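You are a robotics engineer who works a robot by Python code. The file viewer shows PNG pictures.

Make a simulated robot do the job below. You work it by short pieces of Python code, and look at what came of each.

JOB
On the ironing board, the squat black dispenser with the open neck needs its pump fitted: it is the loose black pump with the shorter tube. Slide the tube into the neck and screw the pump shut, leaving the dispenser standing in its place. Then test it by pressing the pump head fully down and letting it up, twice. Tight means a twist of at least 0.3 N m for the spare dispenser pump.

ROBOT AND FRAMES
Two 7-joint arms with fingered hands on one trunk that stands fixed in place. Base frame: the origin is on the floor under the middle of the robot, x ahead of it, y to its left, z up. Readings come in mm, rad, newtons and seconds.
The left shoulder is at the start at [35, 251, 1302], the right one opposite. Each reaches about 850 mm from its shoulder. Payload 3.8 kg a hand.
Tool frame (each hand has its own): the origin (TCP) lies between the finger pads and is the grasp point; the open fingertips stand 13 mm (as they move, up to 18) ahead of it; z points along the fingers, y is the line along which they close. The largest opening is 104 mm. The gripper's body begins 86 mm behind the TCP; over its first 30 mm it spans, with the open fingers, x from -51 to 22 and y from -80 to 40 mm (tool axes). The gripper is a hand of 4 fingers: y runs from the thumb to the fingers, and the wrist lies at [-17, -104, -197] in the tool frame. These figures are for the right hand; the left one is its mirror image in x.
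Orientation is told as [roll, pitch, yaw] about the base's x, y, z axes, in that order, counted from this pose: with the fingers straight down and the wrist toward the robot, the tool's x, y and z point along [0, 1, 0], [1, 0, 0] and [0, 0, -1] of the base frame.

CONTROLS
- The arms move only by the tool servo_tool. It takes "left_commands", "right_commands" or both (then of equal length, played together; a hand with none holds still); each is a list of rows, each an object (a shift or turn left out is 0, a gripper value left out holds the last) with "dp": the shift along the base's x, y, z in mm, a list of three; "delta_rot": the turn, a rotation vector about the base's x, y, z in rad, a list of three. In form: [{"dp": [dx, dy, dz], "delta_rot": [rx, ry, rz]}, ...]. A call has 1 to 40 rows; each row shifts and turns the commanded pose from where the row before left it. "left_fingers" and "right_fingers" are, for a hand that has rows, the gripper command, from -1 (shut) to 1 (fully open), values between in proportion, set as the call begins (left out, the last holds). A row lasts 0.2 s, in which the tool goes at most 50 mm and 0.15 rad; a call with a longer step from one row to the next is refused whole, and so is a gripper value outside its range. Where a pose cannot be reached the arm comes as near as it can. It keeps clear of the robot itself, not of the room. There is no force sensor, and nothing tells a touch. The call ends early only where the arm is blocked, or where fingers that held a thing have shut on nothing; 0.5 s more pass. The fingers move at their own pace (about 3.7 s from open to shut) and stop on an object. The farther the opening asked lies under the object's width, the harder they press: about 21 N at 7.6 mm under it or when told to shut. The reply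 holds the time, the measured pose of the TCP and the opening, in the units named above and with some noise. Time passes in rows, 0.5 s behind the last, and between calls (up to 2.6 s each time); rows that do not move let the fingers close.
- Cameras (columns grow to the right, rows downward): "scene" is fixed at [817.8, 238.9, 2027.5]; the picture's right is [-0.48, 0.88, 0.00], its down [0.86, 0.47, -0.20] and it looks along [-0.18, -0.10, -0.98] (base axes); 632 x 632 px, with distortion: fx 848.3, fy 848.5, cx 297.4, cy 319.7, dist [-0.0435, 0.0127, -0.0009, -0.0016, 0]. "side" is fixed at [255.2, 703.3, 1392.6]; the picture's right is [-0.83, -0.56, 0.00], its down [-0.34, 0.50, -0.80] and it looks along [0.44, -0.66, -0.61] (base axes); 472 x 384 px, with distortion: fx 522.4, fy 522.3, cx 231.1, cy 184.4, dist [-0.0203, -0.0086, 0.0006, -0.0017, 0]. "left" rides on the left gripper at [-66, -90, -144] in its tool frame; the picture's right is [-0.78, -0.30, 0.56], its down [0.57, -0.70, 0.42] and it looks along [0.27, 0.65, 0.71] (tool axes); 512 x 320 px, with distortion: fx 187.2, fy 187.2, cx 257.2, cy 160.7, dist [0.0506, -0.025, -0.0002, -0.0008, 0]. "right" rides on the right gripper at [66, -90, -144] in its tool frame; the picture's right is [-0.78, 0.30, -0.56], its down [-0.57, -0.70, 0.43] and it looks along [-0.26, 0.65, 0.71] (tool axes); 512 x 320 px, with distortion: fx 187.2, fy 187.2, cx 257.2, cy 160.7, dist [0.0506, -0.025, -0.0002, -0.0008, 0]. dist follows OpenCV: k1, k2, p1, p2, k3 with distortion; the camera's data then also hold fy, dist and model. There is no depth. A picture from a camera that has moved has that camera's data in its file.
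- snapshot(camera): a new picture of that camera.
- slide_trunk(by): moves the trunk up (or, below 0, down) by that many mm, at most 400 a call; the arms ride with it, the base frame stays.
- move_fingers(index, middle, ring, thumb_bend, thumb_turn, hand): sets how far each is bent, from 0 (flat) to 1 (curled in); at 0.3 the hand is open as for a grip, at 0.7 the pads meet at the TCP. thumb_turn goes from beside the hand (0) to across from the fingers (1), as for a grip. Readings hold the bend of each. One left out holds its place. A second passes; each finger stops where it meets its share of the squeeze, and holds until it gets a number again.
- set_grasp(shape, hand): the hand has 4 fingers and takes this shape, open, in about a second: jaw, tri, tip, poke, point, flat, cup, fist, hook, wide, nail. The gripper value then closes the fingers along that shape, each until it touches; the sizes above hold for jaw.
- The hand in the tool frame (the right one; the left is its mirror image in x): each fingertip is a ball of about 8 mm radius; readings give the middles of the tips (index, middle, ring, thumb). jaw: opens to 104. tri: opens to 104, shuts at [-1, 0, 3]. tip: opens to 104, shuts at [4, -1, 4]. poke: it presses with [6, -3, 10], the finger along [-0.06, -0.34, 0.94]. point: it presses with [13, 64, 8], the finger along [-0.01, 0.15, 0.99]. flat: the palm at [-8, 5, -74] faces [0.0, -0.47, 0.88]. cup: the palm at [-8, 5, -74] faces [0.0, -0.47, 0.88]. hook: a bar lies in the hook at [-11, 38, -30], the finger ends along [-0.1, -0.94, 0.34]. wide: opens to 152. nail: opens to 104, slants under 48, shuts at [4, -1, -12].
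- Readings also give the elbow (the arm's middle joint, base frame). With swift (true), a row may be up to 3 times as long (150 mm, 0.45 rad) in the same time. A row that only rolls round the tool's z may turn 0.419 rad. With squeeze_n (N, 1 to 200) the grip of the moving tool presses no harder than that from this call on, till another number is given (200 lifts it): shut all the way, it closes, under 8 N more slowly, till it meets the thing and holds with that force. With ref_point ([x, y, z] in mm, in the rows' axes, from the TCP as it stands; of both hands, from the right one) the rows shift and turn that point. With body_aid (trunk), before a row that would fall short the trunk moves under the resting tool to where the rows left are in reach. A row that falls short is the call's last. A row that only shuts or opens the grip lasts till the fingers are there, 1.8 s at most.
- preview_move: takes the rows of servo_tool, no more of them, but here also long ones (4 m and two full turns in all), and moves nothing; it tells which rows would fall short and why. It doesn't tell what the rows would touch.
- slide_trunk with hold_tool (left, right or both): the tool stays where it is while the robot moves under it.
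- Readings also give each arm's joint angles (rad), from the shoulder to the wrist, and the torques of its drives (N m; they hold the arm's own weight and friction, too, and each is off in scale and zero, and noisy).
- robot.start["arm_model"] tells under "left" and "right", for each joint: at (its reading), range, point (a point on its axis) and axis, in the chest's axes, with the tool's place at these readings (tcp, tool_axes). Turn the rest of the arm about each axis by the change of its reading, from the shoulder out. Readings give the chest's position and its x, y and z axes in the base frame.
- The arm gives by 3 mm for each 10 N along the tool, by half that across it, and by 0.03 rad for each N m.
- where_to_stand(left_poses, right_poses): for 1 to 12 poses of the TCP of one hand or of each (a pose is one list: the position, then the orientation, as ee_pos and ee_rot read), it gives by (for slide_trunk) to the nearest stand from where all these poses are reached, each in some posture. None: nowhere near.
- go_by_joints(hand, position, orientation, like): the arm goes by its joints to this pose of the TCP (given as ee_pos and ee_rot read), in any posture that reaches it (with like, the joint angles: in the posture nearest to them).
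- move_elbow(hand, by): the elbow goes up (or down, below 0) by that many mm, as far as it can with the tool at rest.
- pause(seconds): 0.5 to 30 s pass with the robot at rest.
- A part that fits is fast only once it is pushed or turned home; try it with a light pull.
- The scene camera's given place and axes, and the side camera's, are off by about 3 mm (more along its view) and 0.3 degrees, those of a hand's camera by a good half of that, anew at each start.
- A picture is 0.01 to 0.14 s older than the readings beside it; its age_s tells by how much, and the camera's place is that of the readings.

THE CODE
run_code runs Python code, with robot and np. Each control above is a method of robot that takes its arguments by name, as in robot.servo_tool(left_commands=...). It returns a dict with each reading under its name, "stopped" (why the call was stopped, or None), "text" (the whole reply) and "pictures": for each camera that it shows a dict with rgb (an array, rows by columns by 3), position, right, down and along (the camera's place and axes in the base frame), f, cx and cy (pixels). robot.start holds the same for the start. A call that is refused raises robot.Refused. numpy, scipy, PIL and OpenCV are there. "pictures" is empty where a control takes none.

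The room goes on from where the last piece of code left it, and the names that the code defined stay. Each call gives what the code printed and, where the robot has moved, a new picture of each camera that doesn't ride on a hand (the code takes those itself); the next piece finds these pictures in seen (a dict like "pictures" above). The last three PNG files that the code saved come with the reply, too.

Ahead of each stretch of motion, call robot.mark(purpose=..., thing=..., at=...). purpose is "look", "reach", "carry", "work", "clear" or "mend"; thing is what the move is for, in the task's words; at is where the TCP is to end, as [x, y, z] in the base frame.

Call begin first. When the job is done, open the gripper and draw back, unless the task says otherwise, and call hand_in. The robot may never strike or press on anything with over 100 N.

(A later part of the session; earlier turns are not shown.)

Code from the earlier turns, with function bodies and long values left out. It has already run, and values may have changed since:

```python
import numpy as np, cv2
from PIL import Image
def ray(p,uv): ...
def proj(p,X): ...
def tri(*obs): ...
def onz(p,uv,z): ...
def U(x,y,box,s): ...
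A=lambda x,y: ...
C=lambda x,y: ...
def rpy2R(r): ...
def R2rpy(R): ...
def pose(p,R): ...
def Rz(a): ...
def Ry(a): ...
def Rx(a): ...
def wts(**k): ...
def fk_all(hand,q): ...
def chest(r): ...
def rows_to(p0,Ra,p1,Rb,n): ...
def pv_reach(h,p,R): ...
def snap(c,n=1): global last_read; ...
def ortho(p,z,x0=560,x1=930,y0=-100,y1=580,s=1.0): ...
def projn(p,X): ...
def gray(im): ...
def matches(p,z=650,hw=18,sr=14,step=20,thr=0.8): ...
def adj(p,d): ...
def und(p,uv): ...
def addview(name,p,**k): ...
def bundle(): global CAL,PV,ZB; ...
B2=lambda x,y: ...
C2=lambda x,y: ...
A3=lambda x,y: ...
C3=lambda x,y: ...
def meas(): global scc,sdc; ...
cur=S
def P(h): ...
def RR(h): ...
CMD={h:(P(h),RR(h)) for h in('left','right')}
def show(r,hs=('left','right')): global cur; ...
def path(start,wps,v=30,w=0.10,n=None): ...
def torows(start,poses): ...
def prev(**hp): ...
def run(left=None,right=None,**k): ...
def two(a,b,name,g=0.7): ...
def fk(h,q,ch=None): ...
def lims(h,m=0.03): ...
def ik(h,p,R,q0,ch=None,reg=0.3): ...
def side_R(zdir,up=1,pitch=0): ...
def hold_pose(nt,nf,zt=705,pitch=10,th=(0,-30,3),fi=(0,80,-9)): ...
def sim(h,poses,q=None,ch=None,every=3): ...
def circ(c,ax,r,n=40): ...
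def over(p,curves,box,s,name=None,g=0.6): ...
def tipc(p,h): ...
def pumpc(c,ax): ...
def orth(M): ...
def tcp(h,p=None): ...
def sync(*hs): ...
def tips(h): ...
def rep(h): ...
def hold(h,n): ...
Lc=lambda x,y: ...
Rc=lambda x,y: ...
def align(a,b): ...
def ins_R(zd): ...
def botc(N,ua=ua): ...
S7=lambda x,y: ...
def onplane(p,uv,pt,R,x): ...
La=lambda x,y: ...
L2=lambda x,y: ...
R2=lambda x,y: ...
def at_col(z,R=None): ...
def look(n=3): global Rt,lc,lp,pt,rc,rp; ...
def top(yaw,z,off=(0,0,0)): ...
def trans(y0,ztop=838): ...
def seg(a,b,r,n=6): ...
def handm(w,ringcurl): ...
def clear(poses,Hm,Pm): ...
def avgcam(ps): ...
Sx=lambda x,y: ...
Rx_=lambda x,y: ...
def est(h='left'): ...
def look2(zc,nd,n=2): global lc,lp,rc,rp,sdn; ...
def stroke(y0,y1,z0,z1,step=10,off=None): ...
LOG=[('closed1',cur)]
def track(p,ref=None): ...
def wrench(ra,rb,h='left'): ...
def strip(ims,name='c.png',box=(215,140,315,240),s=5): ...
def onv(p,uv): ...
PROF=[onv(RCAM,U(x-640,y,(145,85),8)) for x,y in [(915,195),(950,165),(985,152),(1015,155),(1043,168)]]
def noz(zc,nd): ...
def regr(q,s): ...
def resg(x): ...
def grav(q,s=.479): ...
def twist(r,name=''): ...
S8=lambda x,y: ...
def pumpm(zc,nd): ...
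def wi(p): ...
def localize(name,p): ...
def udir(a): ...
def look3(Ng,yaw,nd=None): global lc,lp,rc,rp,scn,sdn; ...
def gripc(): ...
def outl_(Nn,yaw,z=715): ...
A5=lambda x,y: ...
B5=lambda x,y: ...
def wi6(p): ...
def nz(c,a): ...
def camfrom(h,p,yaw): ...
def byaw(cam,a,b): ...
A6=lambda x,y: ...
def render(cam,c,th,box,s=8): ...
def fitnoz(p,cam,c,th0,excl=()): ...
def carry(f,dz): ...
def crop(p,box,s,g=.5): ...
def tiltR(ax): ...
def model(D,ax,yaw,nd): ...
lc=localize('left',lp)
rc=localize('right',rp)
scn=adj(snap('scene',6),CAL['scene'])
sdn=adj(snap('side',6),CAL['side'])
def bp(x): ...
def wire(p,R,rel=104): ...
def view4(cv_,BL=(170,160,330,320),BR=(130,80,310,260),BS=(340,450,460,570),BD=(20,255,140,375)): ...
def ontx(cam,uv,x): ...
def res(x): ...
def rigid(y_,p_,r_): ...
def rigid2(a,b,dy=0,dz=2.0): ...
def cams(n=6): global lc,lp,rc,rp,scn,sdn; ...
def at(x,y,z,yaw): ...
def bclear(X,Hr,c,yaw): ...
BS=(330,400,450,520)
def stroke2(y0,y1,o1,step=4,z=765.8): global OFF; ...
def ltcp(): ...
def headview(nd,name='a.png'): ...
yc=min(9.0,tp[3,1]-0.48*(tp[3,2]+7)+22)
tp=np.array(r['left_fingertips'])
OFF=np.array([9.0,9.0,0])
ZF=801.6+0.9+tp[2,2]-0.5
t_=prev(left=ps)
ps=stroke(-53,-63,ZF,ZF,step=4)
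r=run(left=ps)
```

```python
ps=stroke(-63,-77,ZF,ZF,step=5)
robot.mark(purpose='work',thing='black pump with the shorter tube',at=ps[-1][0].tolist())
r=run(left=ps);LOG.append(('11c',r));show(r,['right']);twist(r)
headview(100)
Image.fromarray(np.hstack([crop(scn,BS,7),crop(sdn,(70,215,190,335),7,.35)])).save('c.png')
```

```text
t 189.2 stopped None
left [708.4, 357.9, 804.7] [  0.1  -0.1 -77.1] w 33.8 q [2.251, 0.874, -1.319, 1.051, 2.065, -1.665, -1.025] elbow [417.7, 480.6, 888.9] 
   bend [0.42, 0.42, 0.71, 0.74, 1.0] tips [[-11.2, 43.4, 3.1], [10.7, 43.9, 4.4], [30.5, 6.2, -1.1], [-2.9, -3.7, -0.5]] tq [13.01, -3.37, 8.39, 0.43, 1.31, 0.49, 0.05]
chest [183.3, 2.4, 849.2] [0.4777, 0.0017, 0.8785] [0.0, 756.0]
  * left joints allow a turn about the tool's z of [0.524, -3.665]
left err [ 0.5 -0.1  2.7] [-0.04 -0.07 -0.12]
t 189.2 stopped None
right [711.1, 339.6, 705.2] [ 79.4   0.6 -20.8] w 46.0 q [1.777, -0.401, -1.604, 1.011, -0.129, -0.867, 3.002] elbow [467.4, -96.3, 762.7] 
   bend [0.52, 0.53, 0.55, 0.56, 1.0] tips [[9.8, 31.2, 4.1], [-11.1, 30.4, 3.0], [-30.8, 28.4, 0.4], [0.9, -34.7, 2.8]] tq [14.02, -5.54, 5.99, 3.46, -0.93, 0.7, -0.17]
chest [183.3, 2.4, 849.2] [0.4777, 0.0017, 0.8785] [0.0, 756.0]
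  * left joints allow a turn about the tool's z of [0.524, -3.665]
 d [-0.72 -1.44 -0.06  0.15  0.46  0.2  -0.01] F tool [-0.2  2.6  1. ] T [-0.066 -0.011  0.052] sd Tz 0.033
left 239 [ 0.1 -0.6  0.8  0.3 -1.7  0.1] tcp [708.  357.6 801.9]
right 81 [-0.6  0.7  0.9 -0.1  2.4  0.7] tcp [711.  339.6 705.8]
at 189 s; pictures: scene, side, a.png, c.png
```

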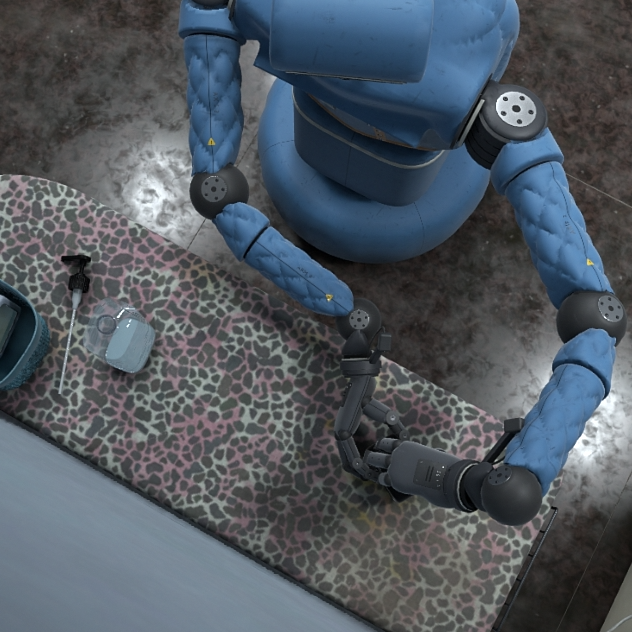

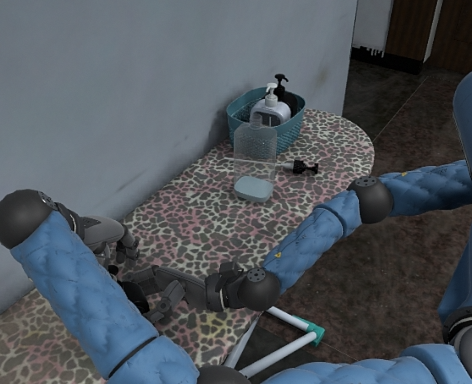

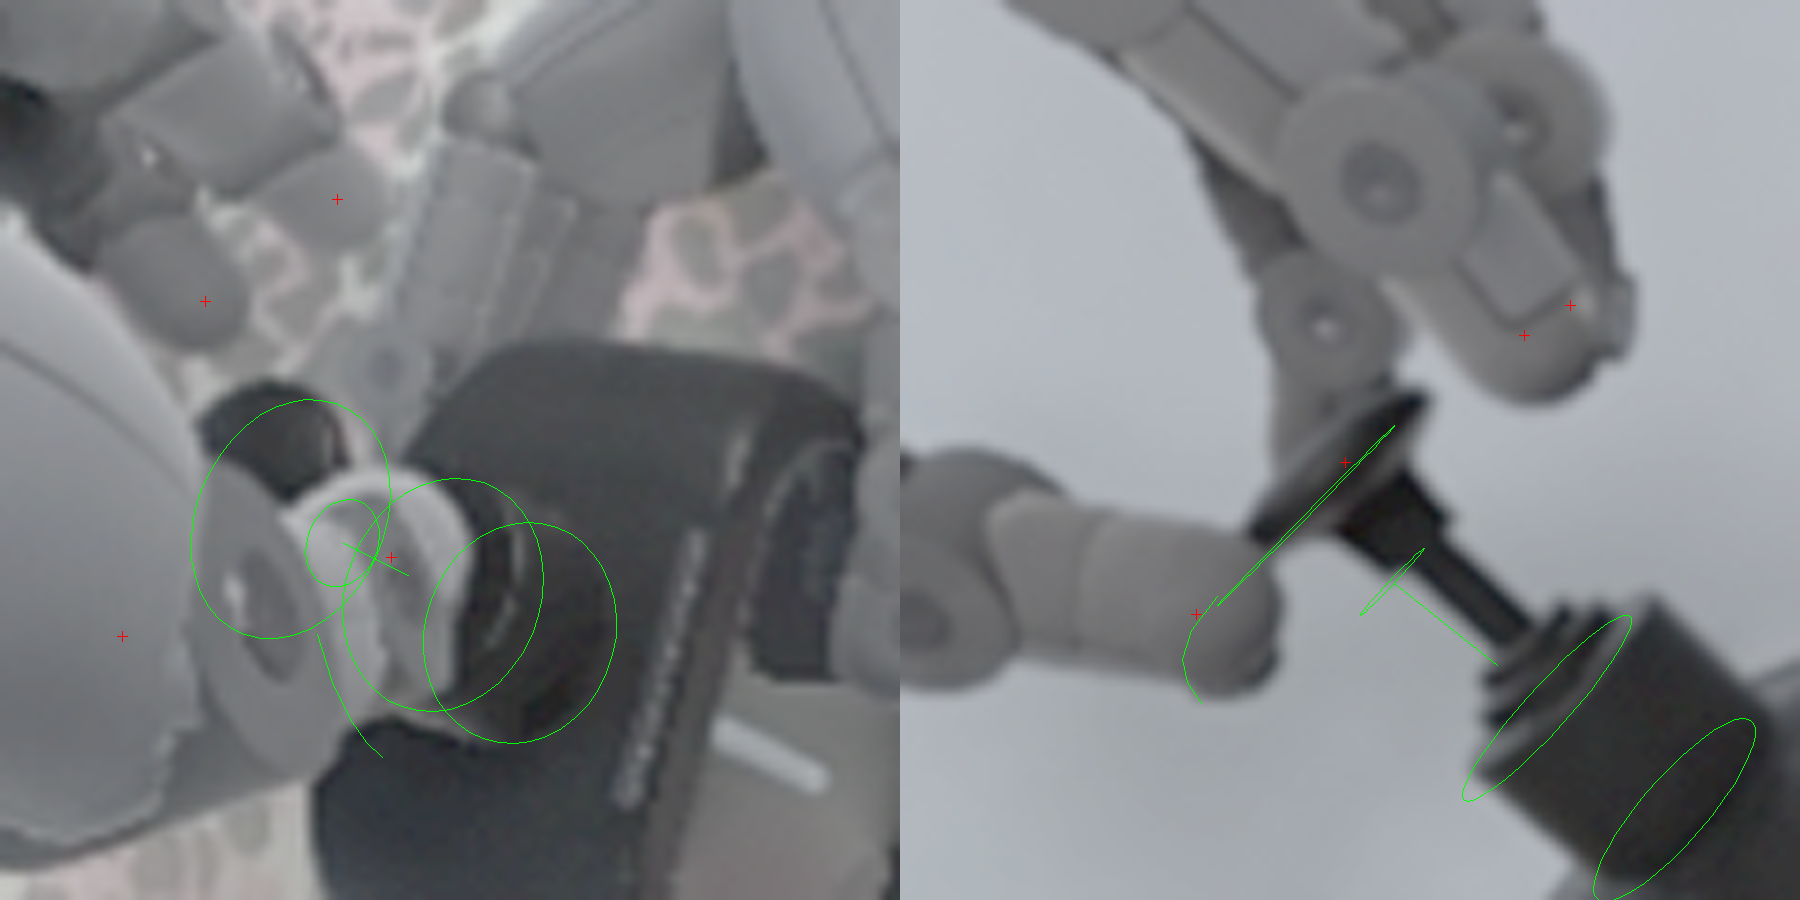

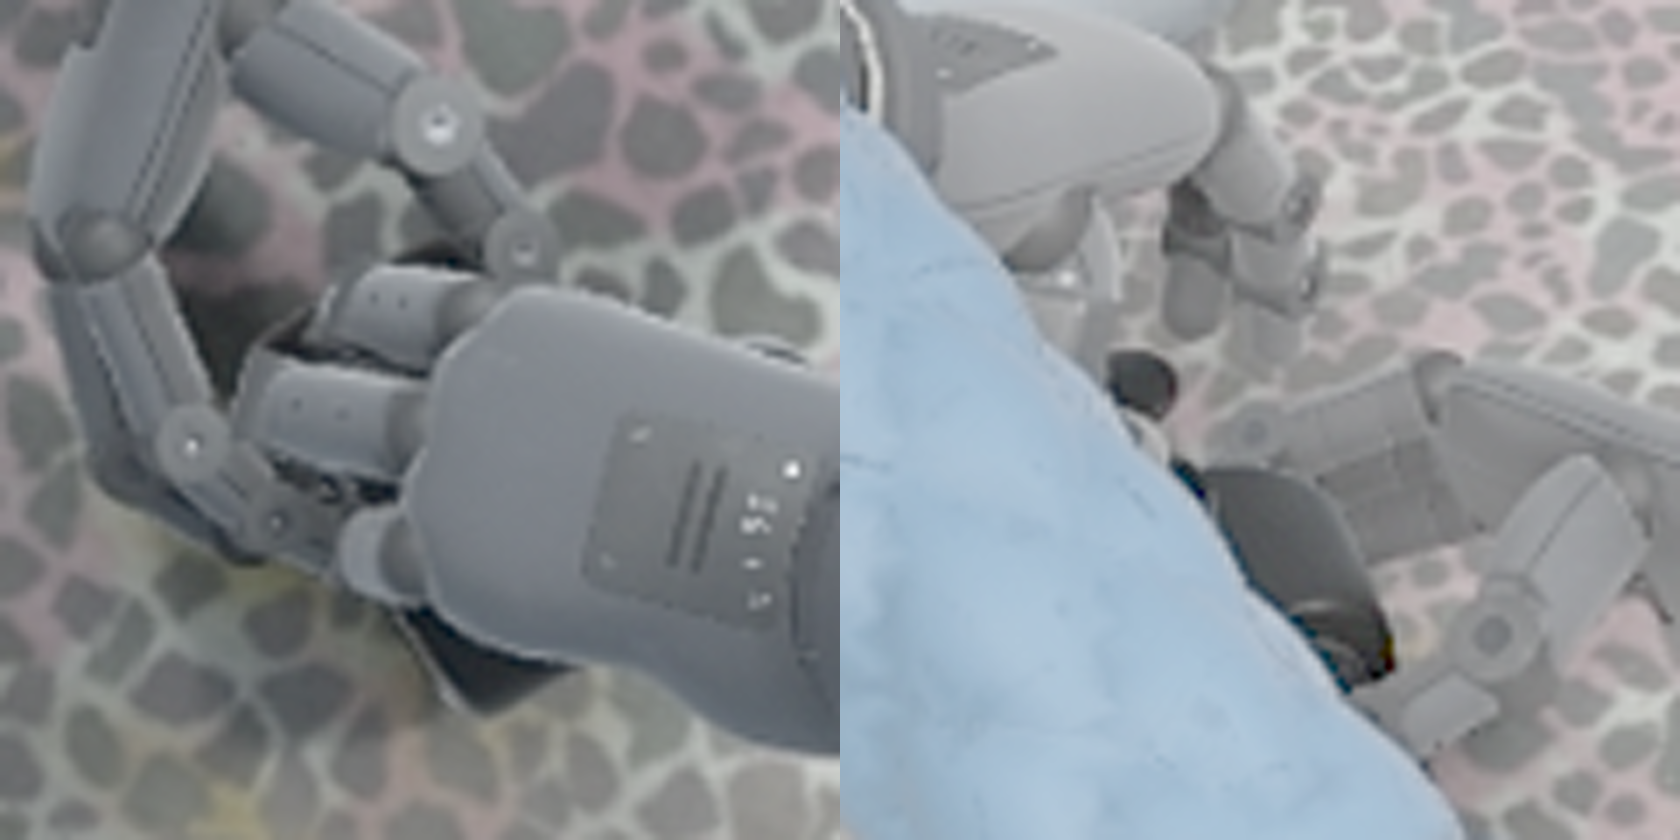

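```python
cams(10)
D,e=tri((lc,U(253,498,(220,140),9)),(rc,U(440,470,(110,65),7.5)));print(D,e)
p_,R_=ltcp();print((R_.T@(D-p_)).round(1))
ax=D-np.array([717.5,351,700]);ax/=np.linalg.norm(ax)
def nozo(D,ax,a):
    Rt=tiltR(ax);q=[np.array([0,0,-42.])+r*udir(a)+[0,0,z] for r,z in PROF]
    return [np.array(c)@Rt.T+D for c in (q,circ(q[-1]+[0,0,-.8],q[-1]-q[-2],2.2,12))]
cv_=nozo(D,ax,131)+nozo(D,ax,100)
Image.fromarray(np.hstack([over(rc,cv_,(130,110,190,170),15,None,.6),crop(rc,(130,110,190,170),15,.8)])).save('a.png')
Image.fromarray(np.hstack([over(lc,cv_,(230,170,290,230),15,None,.4),over(sdn,cv_,(90,250,140,300),18,None,.4)])).save('b.png')
```

```text
left 239 [ 0.1 -0.6  0.8  0.3 -1.7  0.1] tcp [708.  357.6 801.9]
right 81 [-0.6  0.7  0.9 -0.2  2.4  0.8] tcp [711.  339.6 705.8]
[721.1 347.7 802.2] [0.4, 0.4]
[10.6 12.6 -0.2]
at 189 s; pictures: a.png, b.png
```

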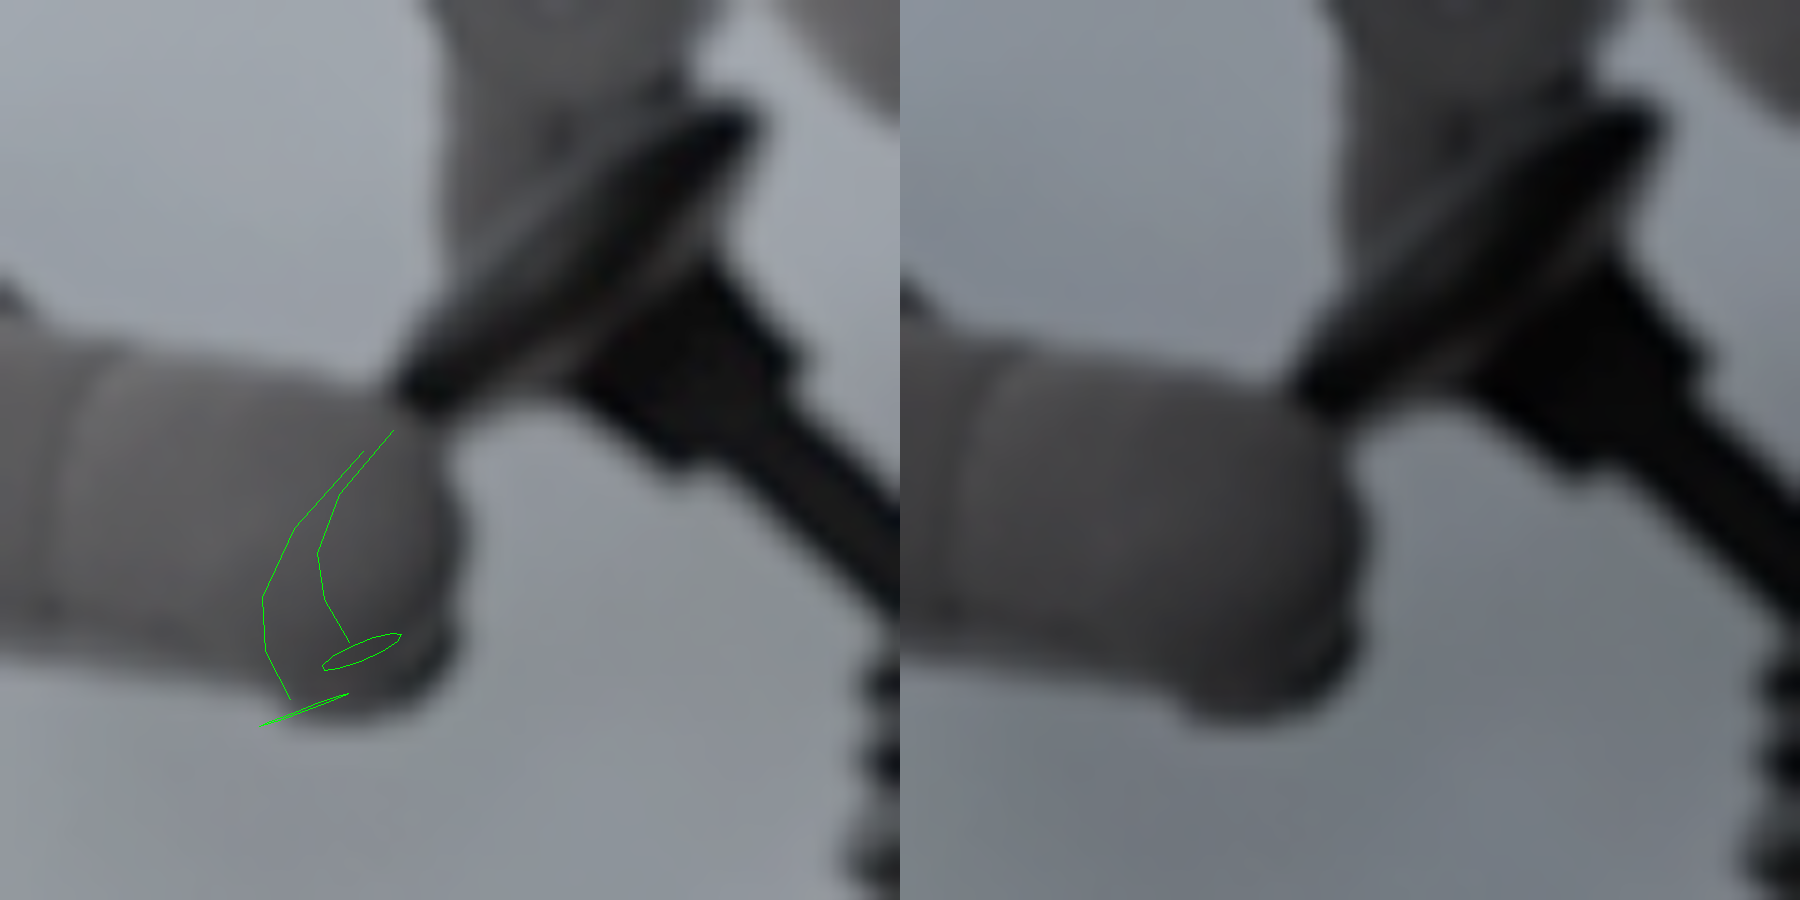

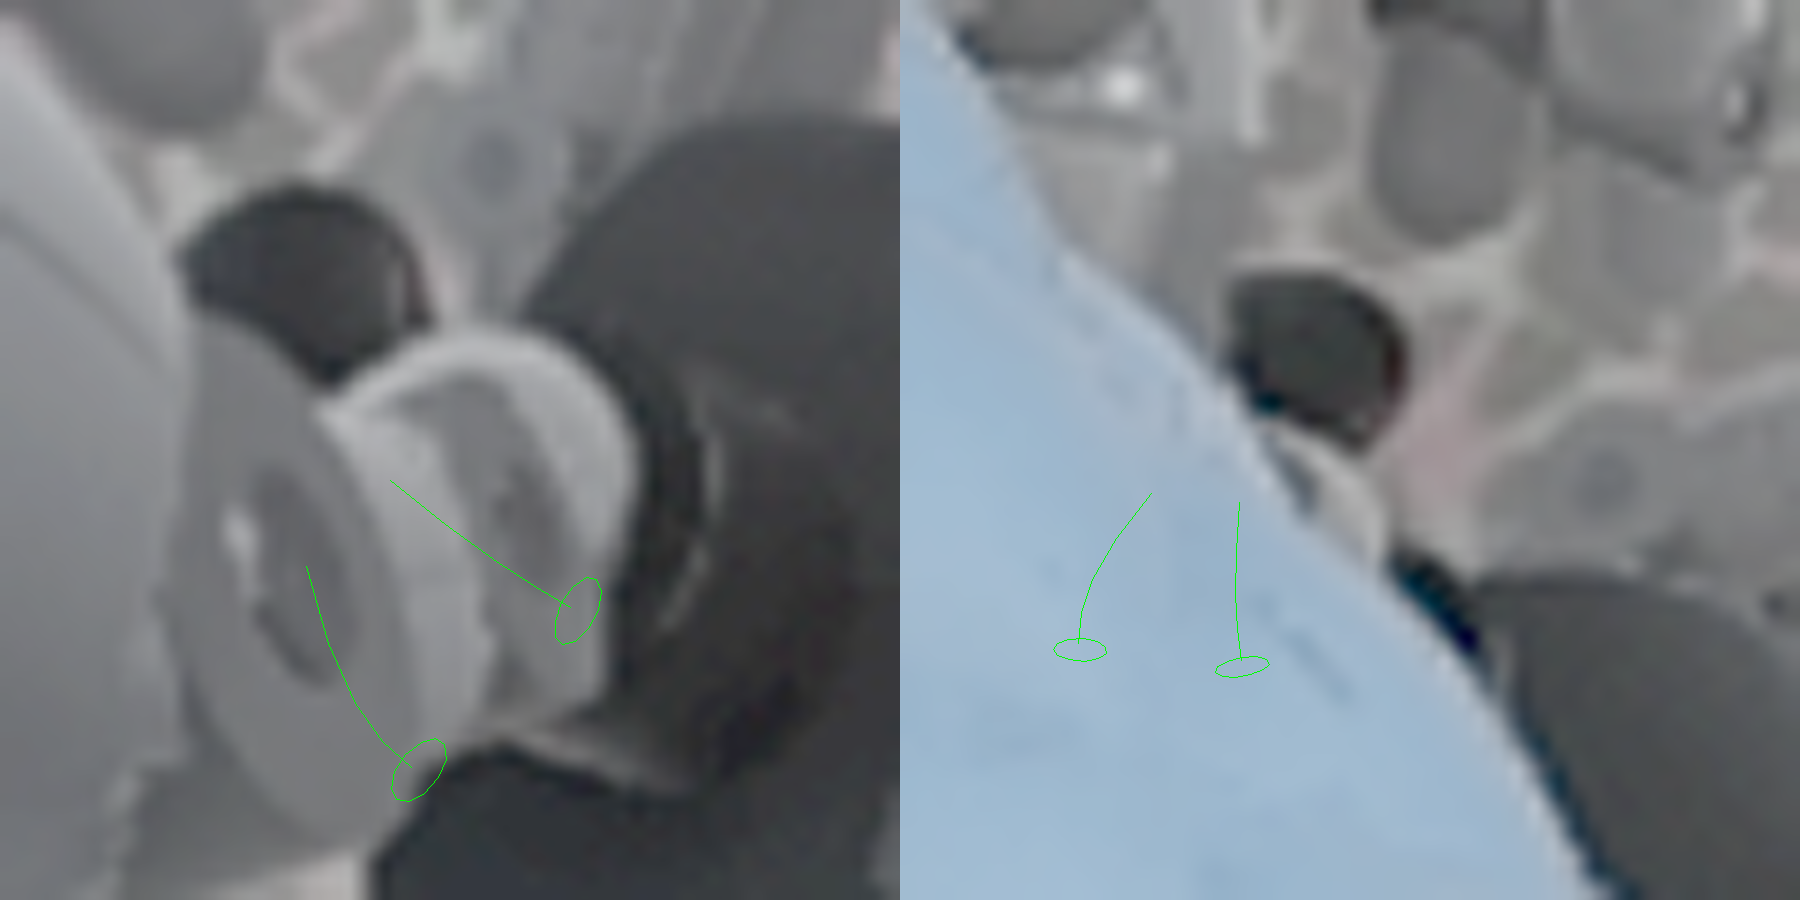

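```python
LD=dict(LOG)
def JT(r,h='left',off=(0.8,1.2,4)):
    q=r[h+'_joint angles'];p,R,Pj,Ax=fk(h,q,chest(r));p=p+R@np.array(off,float)
    return np.vstack([R.T@np.cross(Ax,p-Pj).T/1000,R.T@Ax.T]).T
np.set_printoptions(linewidth=160,suppress=True)
for k in ('9b','10b','5b','9a'): print(k);print(JT(LD[k]).round(3))
print([k for k,v in LOG])
fr=[k for k,v in LOG if k.startswith(('pre','open','m8b','m8c','fork'))]
for k in fr:
    v=LD[k];print(k,(np.array(v['left_joint torques'])-grav(v['left_joint angles'])).round(2),np.round(v['left_joint torques'][4:],2))
for k,v in LOG[-22:]: print(k,v['right_joint torques'],np.degrees(v['right_ee_rot']).round(1),v['right_joint angles'])
print(JT(LD['9a'],'right',(0,2.5,14)).round(3))
```

```text
9b
[[ 0.04   0.066 -0.517 -0.865  0.501 -0.003]
 [ 0.378 -0.331  0.02  -0.092 -0.164 -0.982]
 [-0.028  0.106 -0.416 -0.995  0.059  0.083]
 [-0.339  0.011  0.031  0.097  0.283  0.954]
 [-0.222  0.002 -0.019 -0.031 -0.958  0.287]
 [ 0.007  0.201 -0.105 -0.999  0.026 -0.02 ]
 [-0.036  0.013 -0.01  -0.    -0.602 -0.799]]
10b
[[ 0.03   0.071 -0.515 -0.916  0.401  0.003]
 [ 0.408 -0.278  0.019 -0.091 -0.203 -0.975]
 [-0.048  0.106 -0.42  -0.994 -0.043  0.102]
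 [-0.343 -0.035  0.041  0.086  0.279  0.956]
 [-0.22  -0.031 -0.001  0.133 -0.955  0.267]
 [-0.032  0.197 -0.106 -0.99  -0.114  0.086]
 [-0.036  0.013 -0.01   0.    -0.602 -0.799]]
5b
[[ 0.055  0.053 -0.514 -0.707  0.707 -0.002]
 [ 0.284 -0.429  0.011 -0.07  -0.072 -0.995]
 [ 0.007  0.094 -0.4   -0.96   0.276  0.047]
 [-0.302  0.099  0.011  0.134  0.304  0.943]
 [-0.21   0.068 -0.052 -0.365 -0.87   0.332]
 [ 0.084  0.189 -0.093 -0.926  0.301 -0.227]
 [-0.036  0.013 -0.01  -0.    -0.602 -0.799]]
9a
[[ 0.013  0.073 -0.518 -0.985  0.171 -0.001]
 [ 0.464 -0.178  0.023 -0.037 -0.221 -0.975]
 [-0.07   0.09  -0.418 -0.954 -0.282  0.1  ]
 [-0.322 -0.109  0.038  0.01   0.305  0.952]
 [-0.203 -0.088  0.03   0.416 -0.867  0.273]
 [-0.098  0.176 -0.101 -0.9   -0.349  0.263]
 [-0.036  0.013 -0.01   0.    -0.602 -0.799]]
['closed1', 'end1', 'open1', 'pre2', 'closed2', 'end2', 'pre3', 'closed3', 'mid3', 'end3', 'pre4', 'closed4', '4a', '4b', '4c', '4d', 'open4', 'pre5', 'closed5', '5a', '5b', '5c', 'm0', 'm1', 'pre6', 'closed6', '6a', '6b', 'm2', 'm3', 'closed7', '7a', '7b', 'pre8', 'closed8', 'm8a', 'm8b', 'm8c', 'closed9', 'set9', 'held9', '9a', '9b', 'pre10', 'closed10', '10a', '10b', 'pre11', 'fork', 'fork2', 'fork3', '11a', '11b', '11c']
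open1 [ 0.58  0.37 -0.01  0.45  0.04  0.06  0.02] [0.9  0.02 0.08]
pre2 [-0.35 -0.21  0.07  0.11  0.01  0.02 -0.03] [-0.96  0.11  0.03]
pre3 [ 0.58 -0.27 -0.18 -0.19 -0.08 -0.06  0.  ] [-1.06  0.03  0.06]
pre4 [-0.15 -0.1   0.41  0.25  0.06  0.15  0.02] [-0.92  0.2   0.08]
open4 [ 0.48 -0.34 -0.    0.12  0.09 -0.   -0.04] [0.97 0.22 0.02]
pre5 [ 0.13 -0.57  0.65  0.69  0.27 -0.12 -0.05] [-0.07  0.54  0.01]
pre6 [ 0.12  0.09  0.5   0.31 -0.01 -0.11  0.  ] [-0.33  0.55  0.06]
pre8 [ 0.23 -0.58  0.34 -0.19  0.06 -0.09 -0.02] [0.67 0.44 0.04]
m8b [-0.18  0.01 -0.04 -0.05  0.18  0.13  0.05] [1.36 0.23 0.1 ]
m8c [ 0.26 -0.45  0.43  0.31  0.07 -0.12 -0.03] [0.69 0.41 0.03]
pre10 [-0.25 -0.01 -0.01  0.6   0.27 -0.05 -0.06] [-0.45  0.42  0.  ]
pre11 [ 0.18  0.15  0.52  0.11  0.11 -0.09 -0.01] [0.08 0.62 0.05]
fork [ 0.05  0.16  0.54  0.33 -0.   -0.07 -0.02] [-0.03  0.64  0.04]
fork2 [ 0.27  0.13  0.59  0.57  0.02 -0.09  0.01] [-0.01  0.62  0.07]
fork3 [ 0.15  0.1   0.45  0.42  0.01 -0.03 -0.02] [-0.02  0.68  0.04]
7b [15.34, -2.13, 7.15, 1.48, -0.9, -0.11, -0.02] [ 79.1   0.  -17. ] [1.794, -0.405, -1.621, 0.997, -0.12, -0.794, 3.002]
pre8 [14.89, -4.02, 6.76, 2.27, -0.9, 0.04, -0.05] [ 79.    0.1 -16.8] [1.796, -0.405, -1.621, 0.991, -0.113, -0.787, 2.998]
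closed8 [14.46, -4.03, 6.58, 2.1, -0.85, 0.04, -0.06] [ 79.    0.1 -16.8] [1.796, -0.405, -1.621, 0.993, -0.113, -0.787, 2.998]
m8a [14.97, -3.53, 6.83, 2.48, -0.83, 0.06, -0.09] [ 79.    0.1 -16.8] [1.796, -0.405, -1.621, 0.993, -0.113, -0.787, 2.998]
m8b [14.64, -3.83, 6.72, 2.32, -0.83, 0.06, -0.06] [ 79.    0.1 -16.8] [1.796, -0.405, -1.621, 0.993, -0.113, -0.787, 2.998]
m8c [14.98, -4.06, 6.64, 2.31, -0.86, 0.04, -0.08] [ 79.    0.1 -16.8] [1.796, -0.405, -1.62, 0.993, -0.113, -0.787, 2.998]
closed9 [14.7, -3.99, 6.71, 2.3, -0.87, 0.04, -0.06] [ 79.1  -0.1 -20.4] [1.782, -0.401, -1.611, 1.014, -0.131, -0.866, 2.998]
set9 [14.58, -4.51, 6.68, 2.34, -0.89, 0.1, -0.02] [ 79.1  -0.1 -20.5] [1.782, -0.401, -1.611, 1.011, -0.131, -0.862, 2.998]
held9 [14.61, -4.25, 6.64, 2.28, -0.83, 0.04, -0.01] [ 79.1  -0.1 -20.5] [1.782, -0.403, -1.611, 1.009, -0.131, -0.862, 2.998]
9a [14.81, -5.09, 7.07, 2.57, -1.06, 0.39, 0.05] [ 79.1  -0.2 -21.3] [1.778, -0.408, -1.609, 1.005, -0.134, -0.88, 3.0]
9b [14.41, -4.48, 6.22, 2.33, -0.59, 0.75, -0.16] [ 79.6   0.2 -21.1] [1.778, -0.401, -1.606, 1.021, -0.138, -0.883, 3.005]
pre10 [14.62, -3.91, 6.69, 2.1, -0.8, 0.08, -0.02] [ 79.2   0.2 -20.6] [1.782, -0.401, -1.606, 1.014, -0.131, -0.869, 2.998]
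closed10 [14.4, -4.72, 6.66, 2.66, -0.78, 0.23, -0.06] [ 79.2   0.3 -20.6] [1.782, -0.403, -1.606, 1.012, -0.129, -0.869, 2.998]
10a [13.07, -5.83, 5.61, 2.72, -0.53, 0.78, -0.2] [ 79.3   0.2 -21.5] [1.777, -0.408, -1.606, 1.005, -0.136, -0.881, 3.005]
10b [13.21, -5.12, 5.64, 2.82, -0.41, 0.5, -0.23] [ 79.1   0.3 -21.2] [1.78, -0.414, -1.604, 0.997, -0.127, -0.874, 2.998]
pre11 [14.97, -4.47, 6.94, 2.6, -0.91, 0.06, -0.01] [ 79.2   0.3 -20.6] [1.78, -0.403, -1.606, 1.011, -0.131, -0.867, 3.0]
fork [14.93, -4.34, 6.95, 2.5, -0.94, 0.07, 0.01] [ 79.2   0.3 -20.6] [1.78, -0.403, -1.606, 1.011, -0.131, -0.867, 3.0]
fork2 [14.89, -4.69, 6.86, 2.48, -0.94, 0.09, 0.0] [ 79.2   0.3 -20.6] [1.78, -0.403, -1.606, 1.011, -0.131, -0.867, 3.0]
fork3 [15.07, -4.59, 6.95, 2.5, -0.91, 0.07, 0.01] [ 79.2   0.3 -20.6] [1.78, -0.403, -1.606, 1.011, -0.131, -0.867, 3.0]
11a [14.82, -4.32, 6.57, 2.91, -0.82, 0.16, -0.08] [ 79.1   0.2 -20.7] [1.778, -0.405, -1.606, 1.007, -0.131, -0.866, 3.0]
11b [14.29, -5.63, 6.22, 3.46, -0.73, 0.54, -0.24] [ 79.2   0.3 -20.9] [1.778, -0.403, -1.606, 1.007, -0.129, -0.867, 3.0]
11c [14.02, -5.54, 5.99, 3.46, -0.93, 0.7, -0.17] [ 79.4   0.6 -20.8] [1.777, -0.401, -1.604, 1.011, -0.129, -0.867, 3.002]
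[[ 0.518  0.127 -0.049 -0.176  0.363 -0.915]
 [-0.224  0.731 -0.252 -0.96  -0.267  0.079]
 [ 0.321  0.103 -0.039 -0.129  0.676  0.726]
 [ 0.125 -0.492  0.055  0.969  0.241 -0.052]
 [-0.151 -0.007  0.015  0.109 -0.226  0.968]
 [ 0.033 -0.21   0.104  0.99   0.113 -0.085]
 [ 0.041  0.013 -0.01  -0.     0.602  0.799]]
at 189 s; pictures: none, as the robot has not moved
```

```python
robot.mark(purpose='clear',thing='black pump with the shorter tube',at=CMD['left'][0].tolist())
r=robot.move_fingers(thumb_bend=0.42,hand='left');show(r,['left','right']);LOG.append(('pre12',r));twist(r)
D=np.array([718,351,801.6])
headview(131)
Image.fromarray(np.hstack([crop(scn,BS,7),crop(sdn,(70,215,190,335),7,.35)])).save('c.png')
```

```text
t 190.4 stopped None
left [708.7, 357.6, 804.2] [  0.1  -0.1 -77.1] w 75.1 q [2.25, 0.874, -1.319, 1.051, 2.065, -1.665, -1.023] elbow [416.8, 479.0, 892.1] 
   bend [0.42, 0.42, 0.7, 0.44, 0.99] tips [[-11.2, 43.4, 3.1], [10.7, 43.9, 4.4], [29.2, 7.8, 0.4], [-0.7, -45.1, 3.1]] tq [13.98, -1.56, 8.57, 0.6, 0.96, 0.33, 0.07]
right [711.2, 341.5, 705.8] [ 79.1   0.3 -20.6] w 44.9 q [1.778, -0.403, -1.607, 1.009, -0.134, -0.866, 3.002] elbow [469.8, -95.5, 759.4] 
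   bend [0.52, 0.53, 0.54, 0.55, 1.0] tips [[9.8, 31.2, 4.1], [-10.8, 30.8, 4.1], [-31.6, 28.9, -0.5], [-1.9, -35.2, 2.7]] tq [14.45, -3.5, 6.86, 2.21, -0.87, -0.02, -0.02]
chest [183.4, 2.6, 849.2] [0.4779, 0.0018, 0.8784] [0.0, 756.0]
 d [0.25 0.36 0.11 0.32 0.11 0.04 0.01] F tool [-0.2  0.1 -0.5] T [-0.019  0.008 -0.007] sd Tz 0.033
left 223 [ 0.1 -0.4  1.   0.6 -1.8 -0.1] tcp [708.4 357.3 801.3]
right 72 [-0.9  1.1 -0.1  0.2  2.3  1. ] tcp [710.3 340.7 705.6]
at 190 s; pictures: scene, side, a.png, c.png
```

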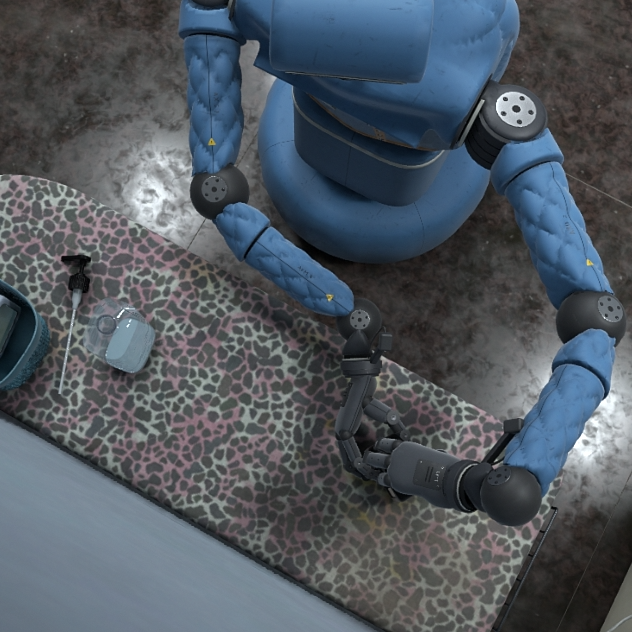

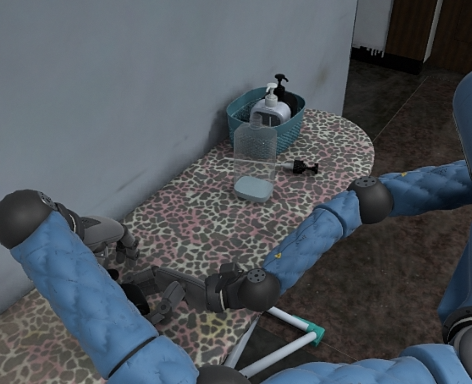

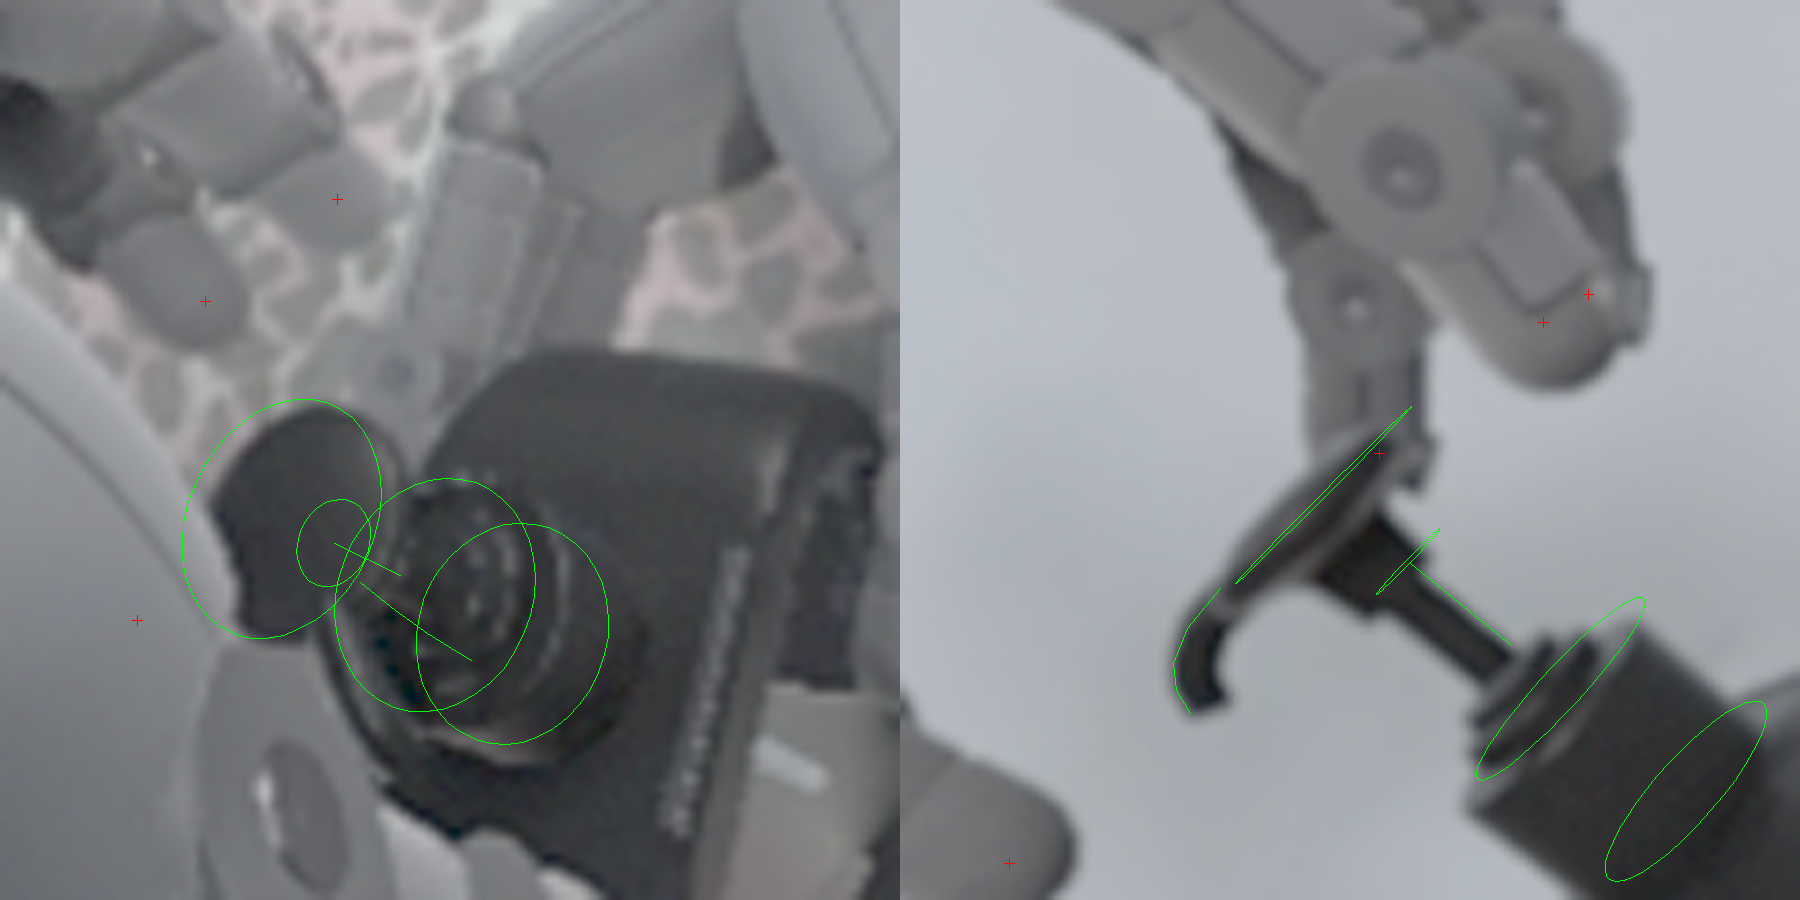

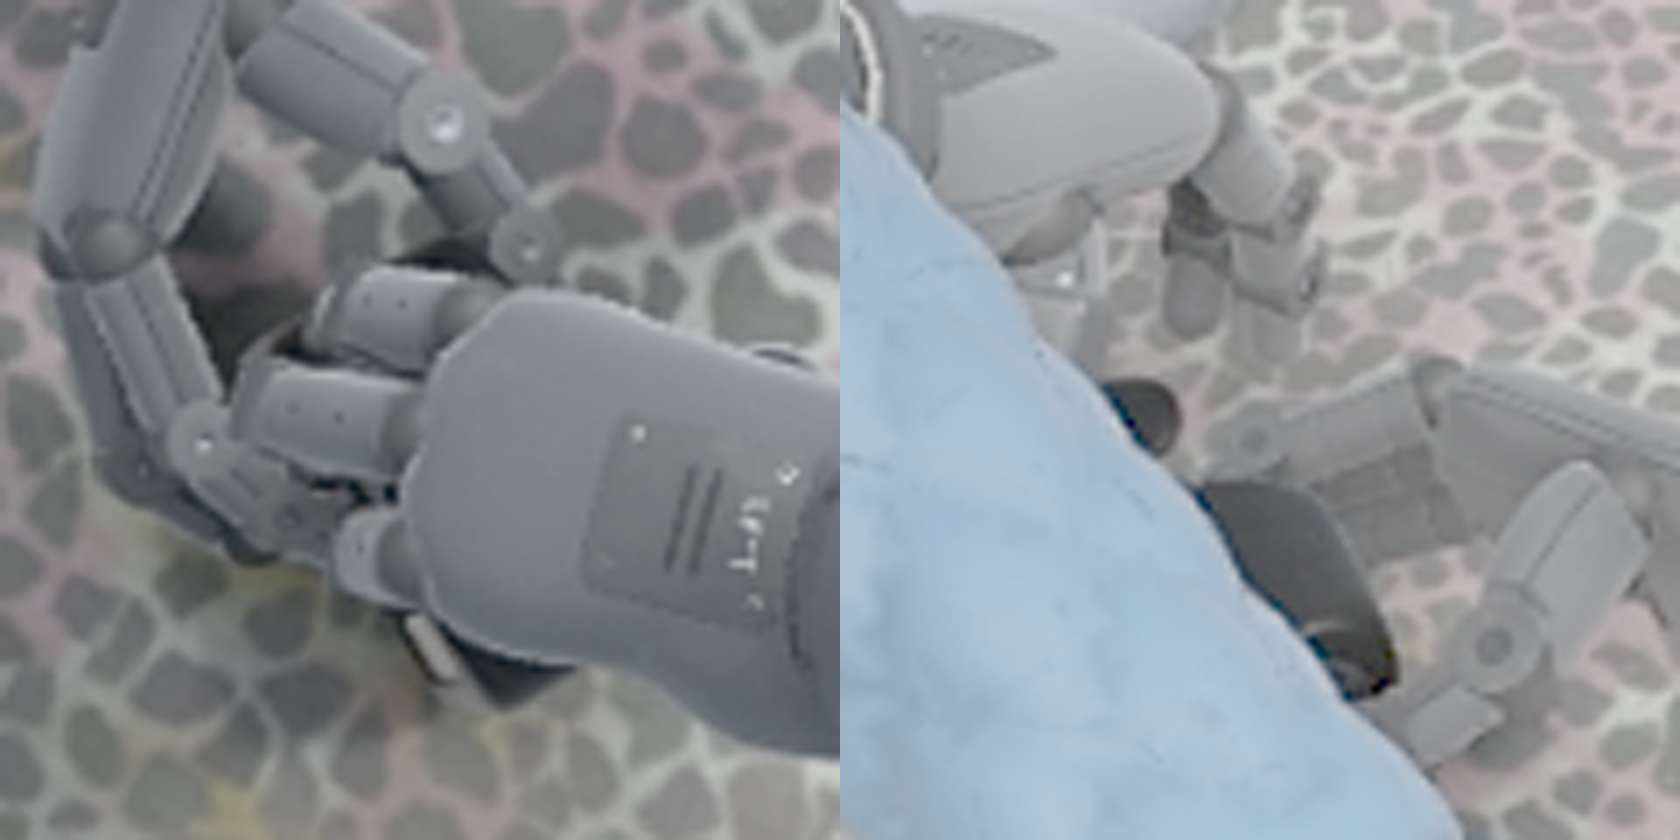

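```python
D,e=tri((lc,U(305,525,(220,140),9)),(rc,U(1307-900,522,(110,65),7.5)));Cc,e2=tri((lc,U(462,603,(220,140),9)),(rc,U(1552-900,713,(110,65),7.5)));print(D,e,Cc,e2)
N=np.r_[Cc[:2]+[0.7,0.3],766];OFF=np.array([1.2,0,0])
ps=path(CMD['left'],[top(-68,798,[3,3,0]),top(-45,790,OFF),top(-20,785,OFF)],w=.12,n=12)
t_=prev(left=ps);assert t_.startswith('every'),t_
robot.mark(purpose='reach',thing='black pump with the shorter tube',at=ps[-1][0].tolist())
r=run(left=ps,left_fingers=-0.2);LOG.append(('pre12b',r));twist(r)
def collarview(nd,name='a.png'):
    cams();p_,R_=ltcp()
    cv_=wire(np.r_[N[:2]-[.7,.3],640.4],Rz(57),rel=nd-57)[6:]+[[p_+R_@np.array(t)] for t in cur['left_fingertips']]
    Image.fromarray(np.hstack([over(lc,cv_,(220,140,320,240),9,None,.4),over(rc,cv_,(120,80,240,200),7.5,None,.45)])).save(name)
collarview(95)
```

```text
[715.  353.1 801. ] [0.1, 0.1] [715.  352.9 768.1] [0.3, 0.3]
t 193.1 stopped None
left [714.7, 352.7, 787.5] [ -0.3  -0.2 -20.1] w 41.6 q [2.358, 1.101, -1.504, 1.621, 1.599, -1.246, 0.201] elbow [362.5, 526.9, 890.0] 
   bend [0.54, 0.54, 0.95, 0.54, 1.0] tips [[-8.2, 28.7, 4.1], [10.8, 29.1, 3.8], [29.9, -6.2, -54.4], [0.3, -29.3, 2.9]] tq [11.96, -2.52, 10.25, -0.17, -0.19, 0.54, 0.1]
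chest [184.1, 1.8, 847.3] [0.4802, 0.0018, 0.8771] [0.0, 756.0]
  * left joints allow a turn about the tool's z of [1.571, -2.618]
left err [-0.6  0.6  2.5] [-0.4  -0.1  -0.05]
 d [ 0.37  0.5   0.22  0.58 -0.11 -0.17  0.04] F tool [ 0.  -1.2 -0.6] T [-0.025  0.035 -0.09 ] sd Tz 0.034
left 196 [-0.3  0.5  0.9  1.7 -0.2  2.7] tcp [714.8 352.2 785. ]
right 62 [-0.9  1.3 -0.2  0.3  2.6  1. ] tcp [710.4 340.7 705.5]
at 193 s; pictures: scene, side, a.png
```

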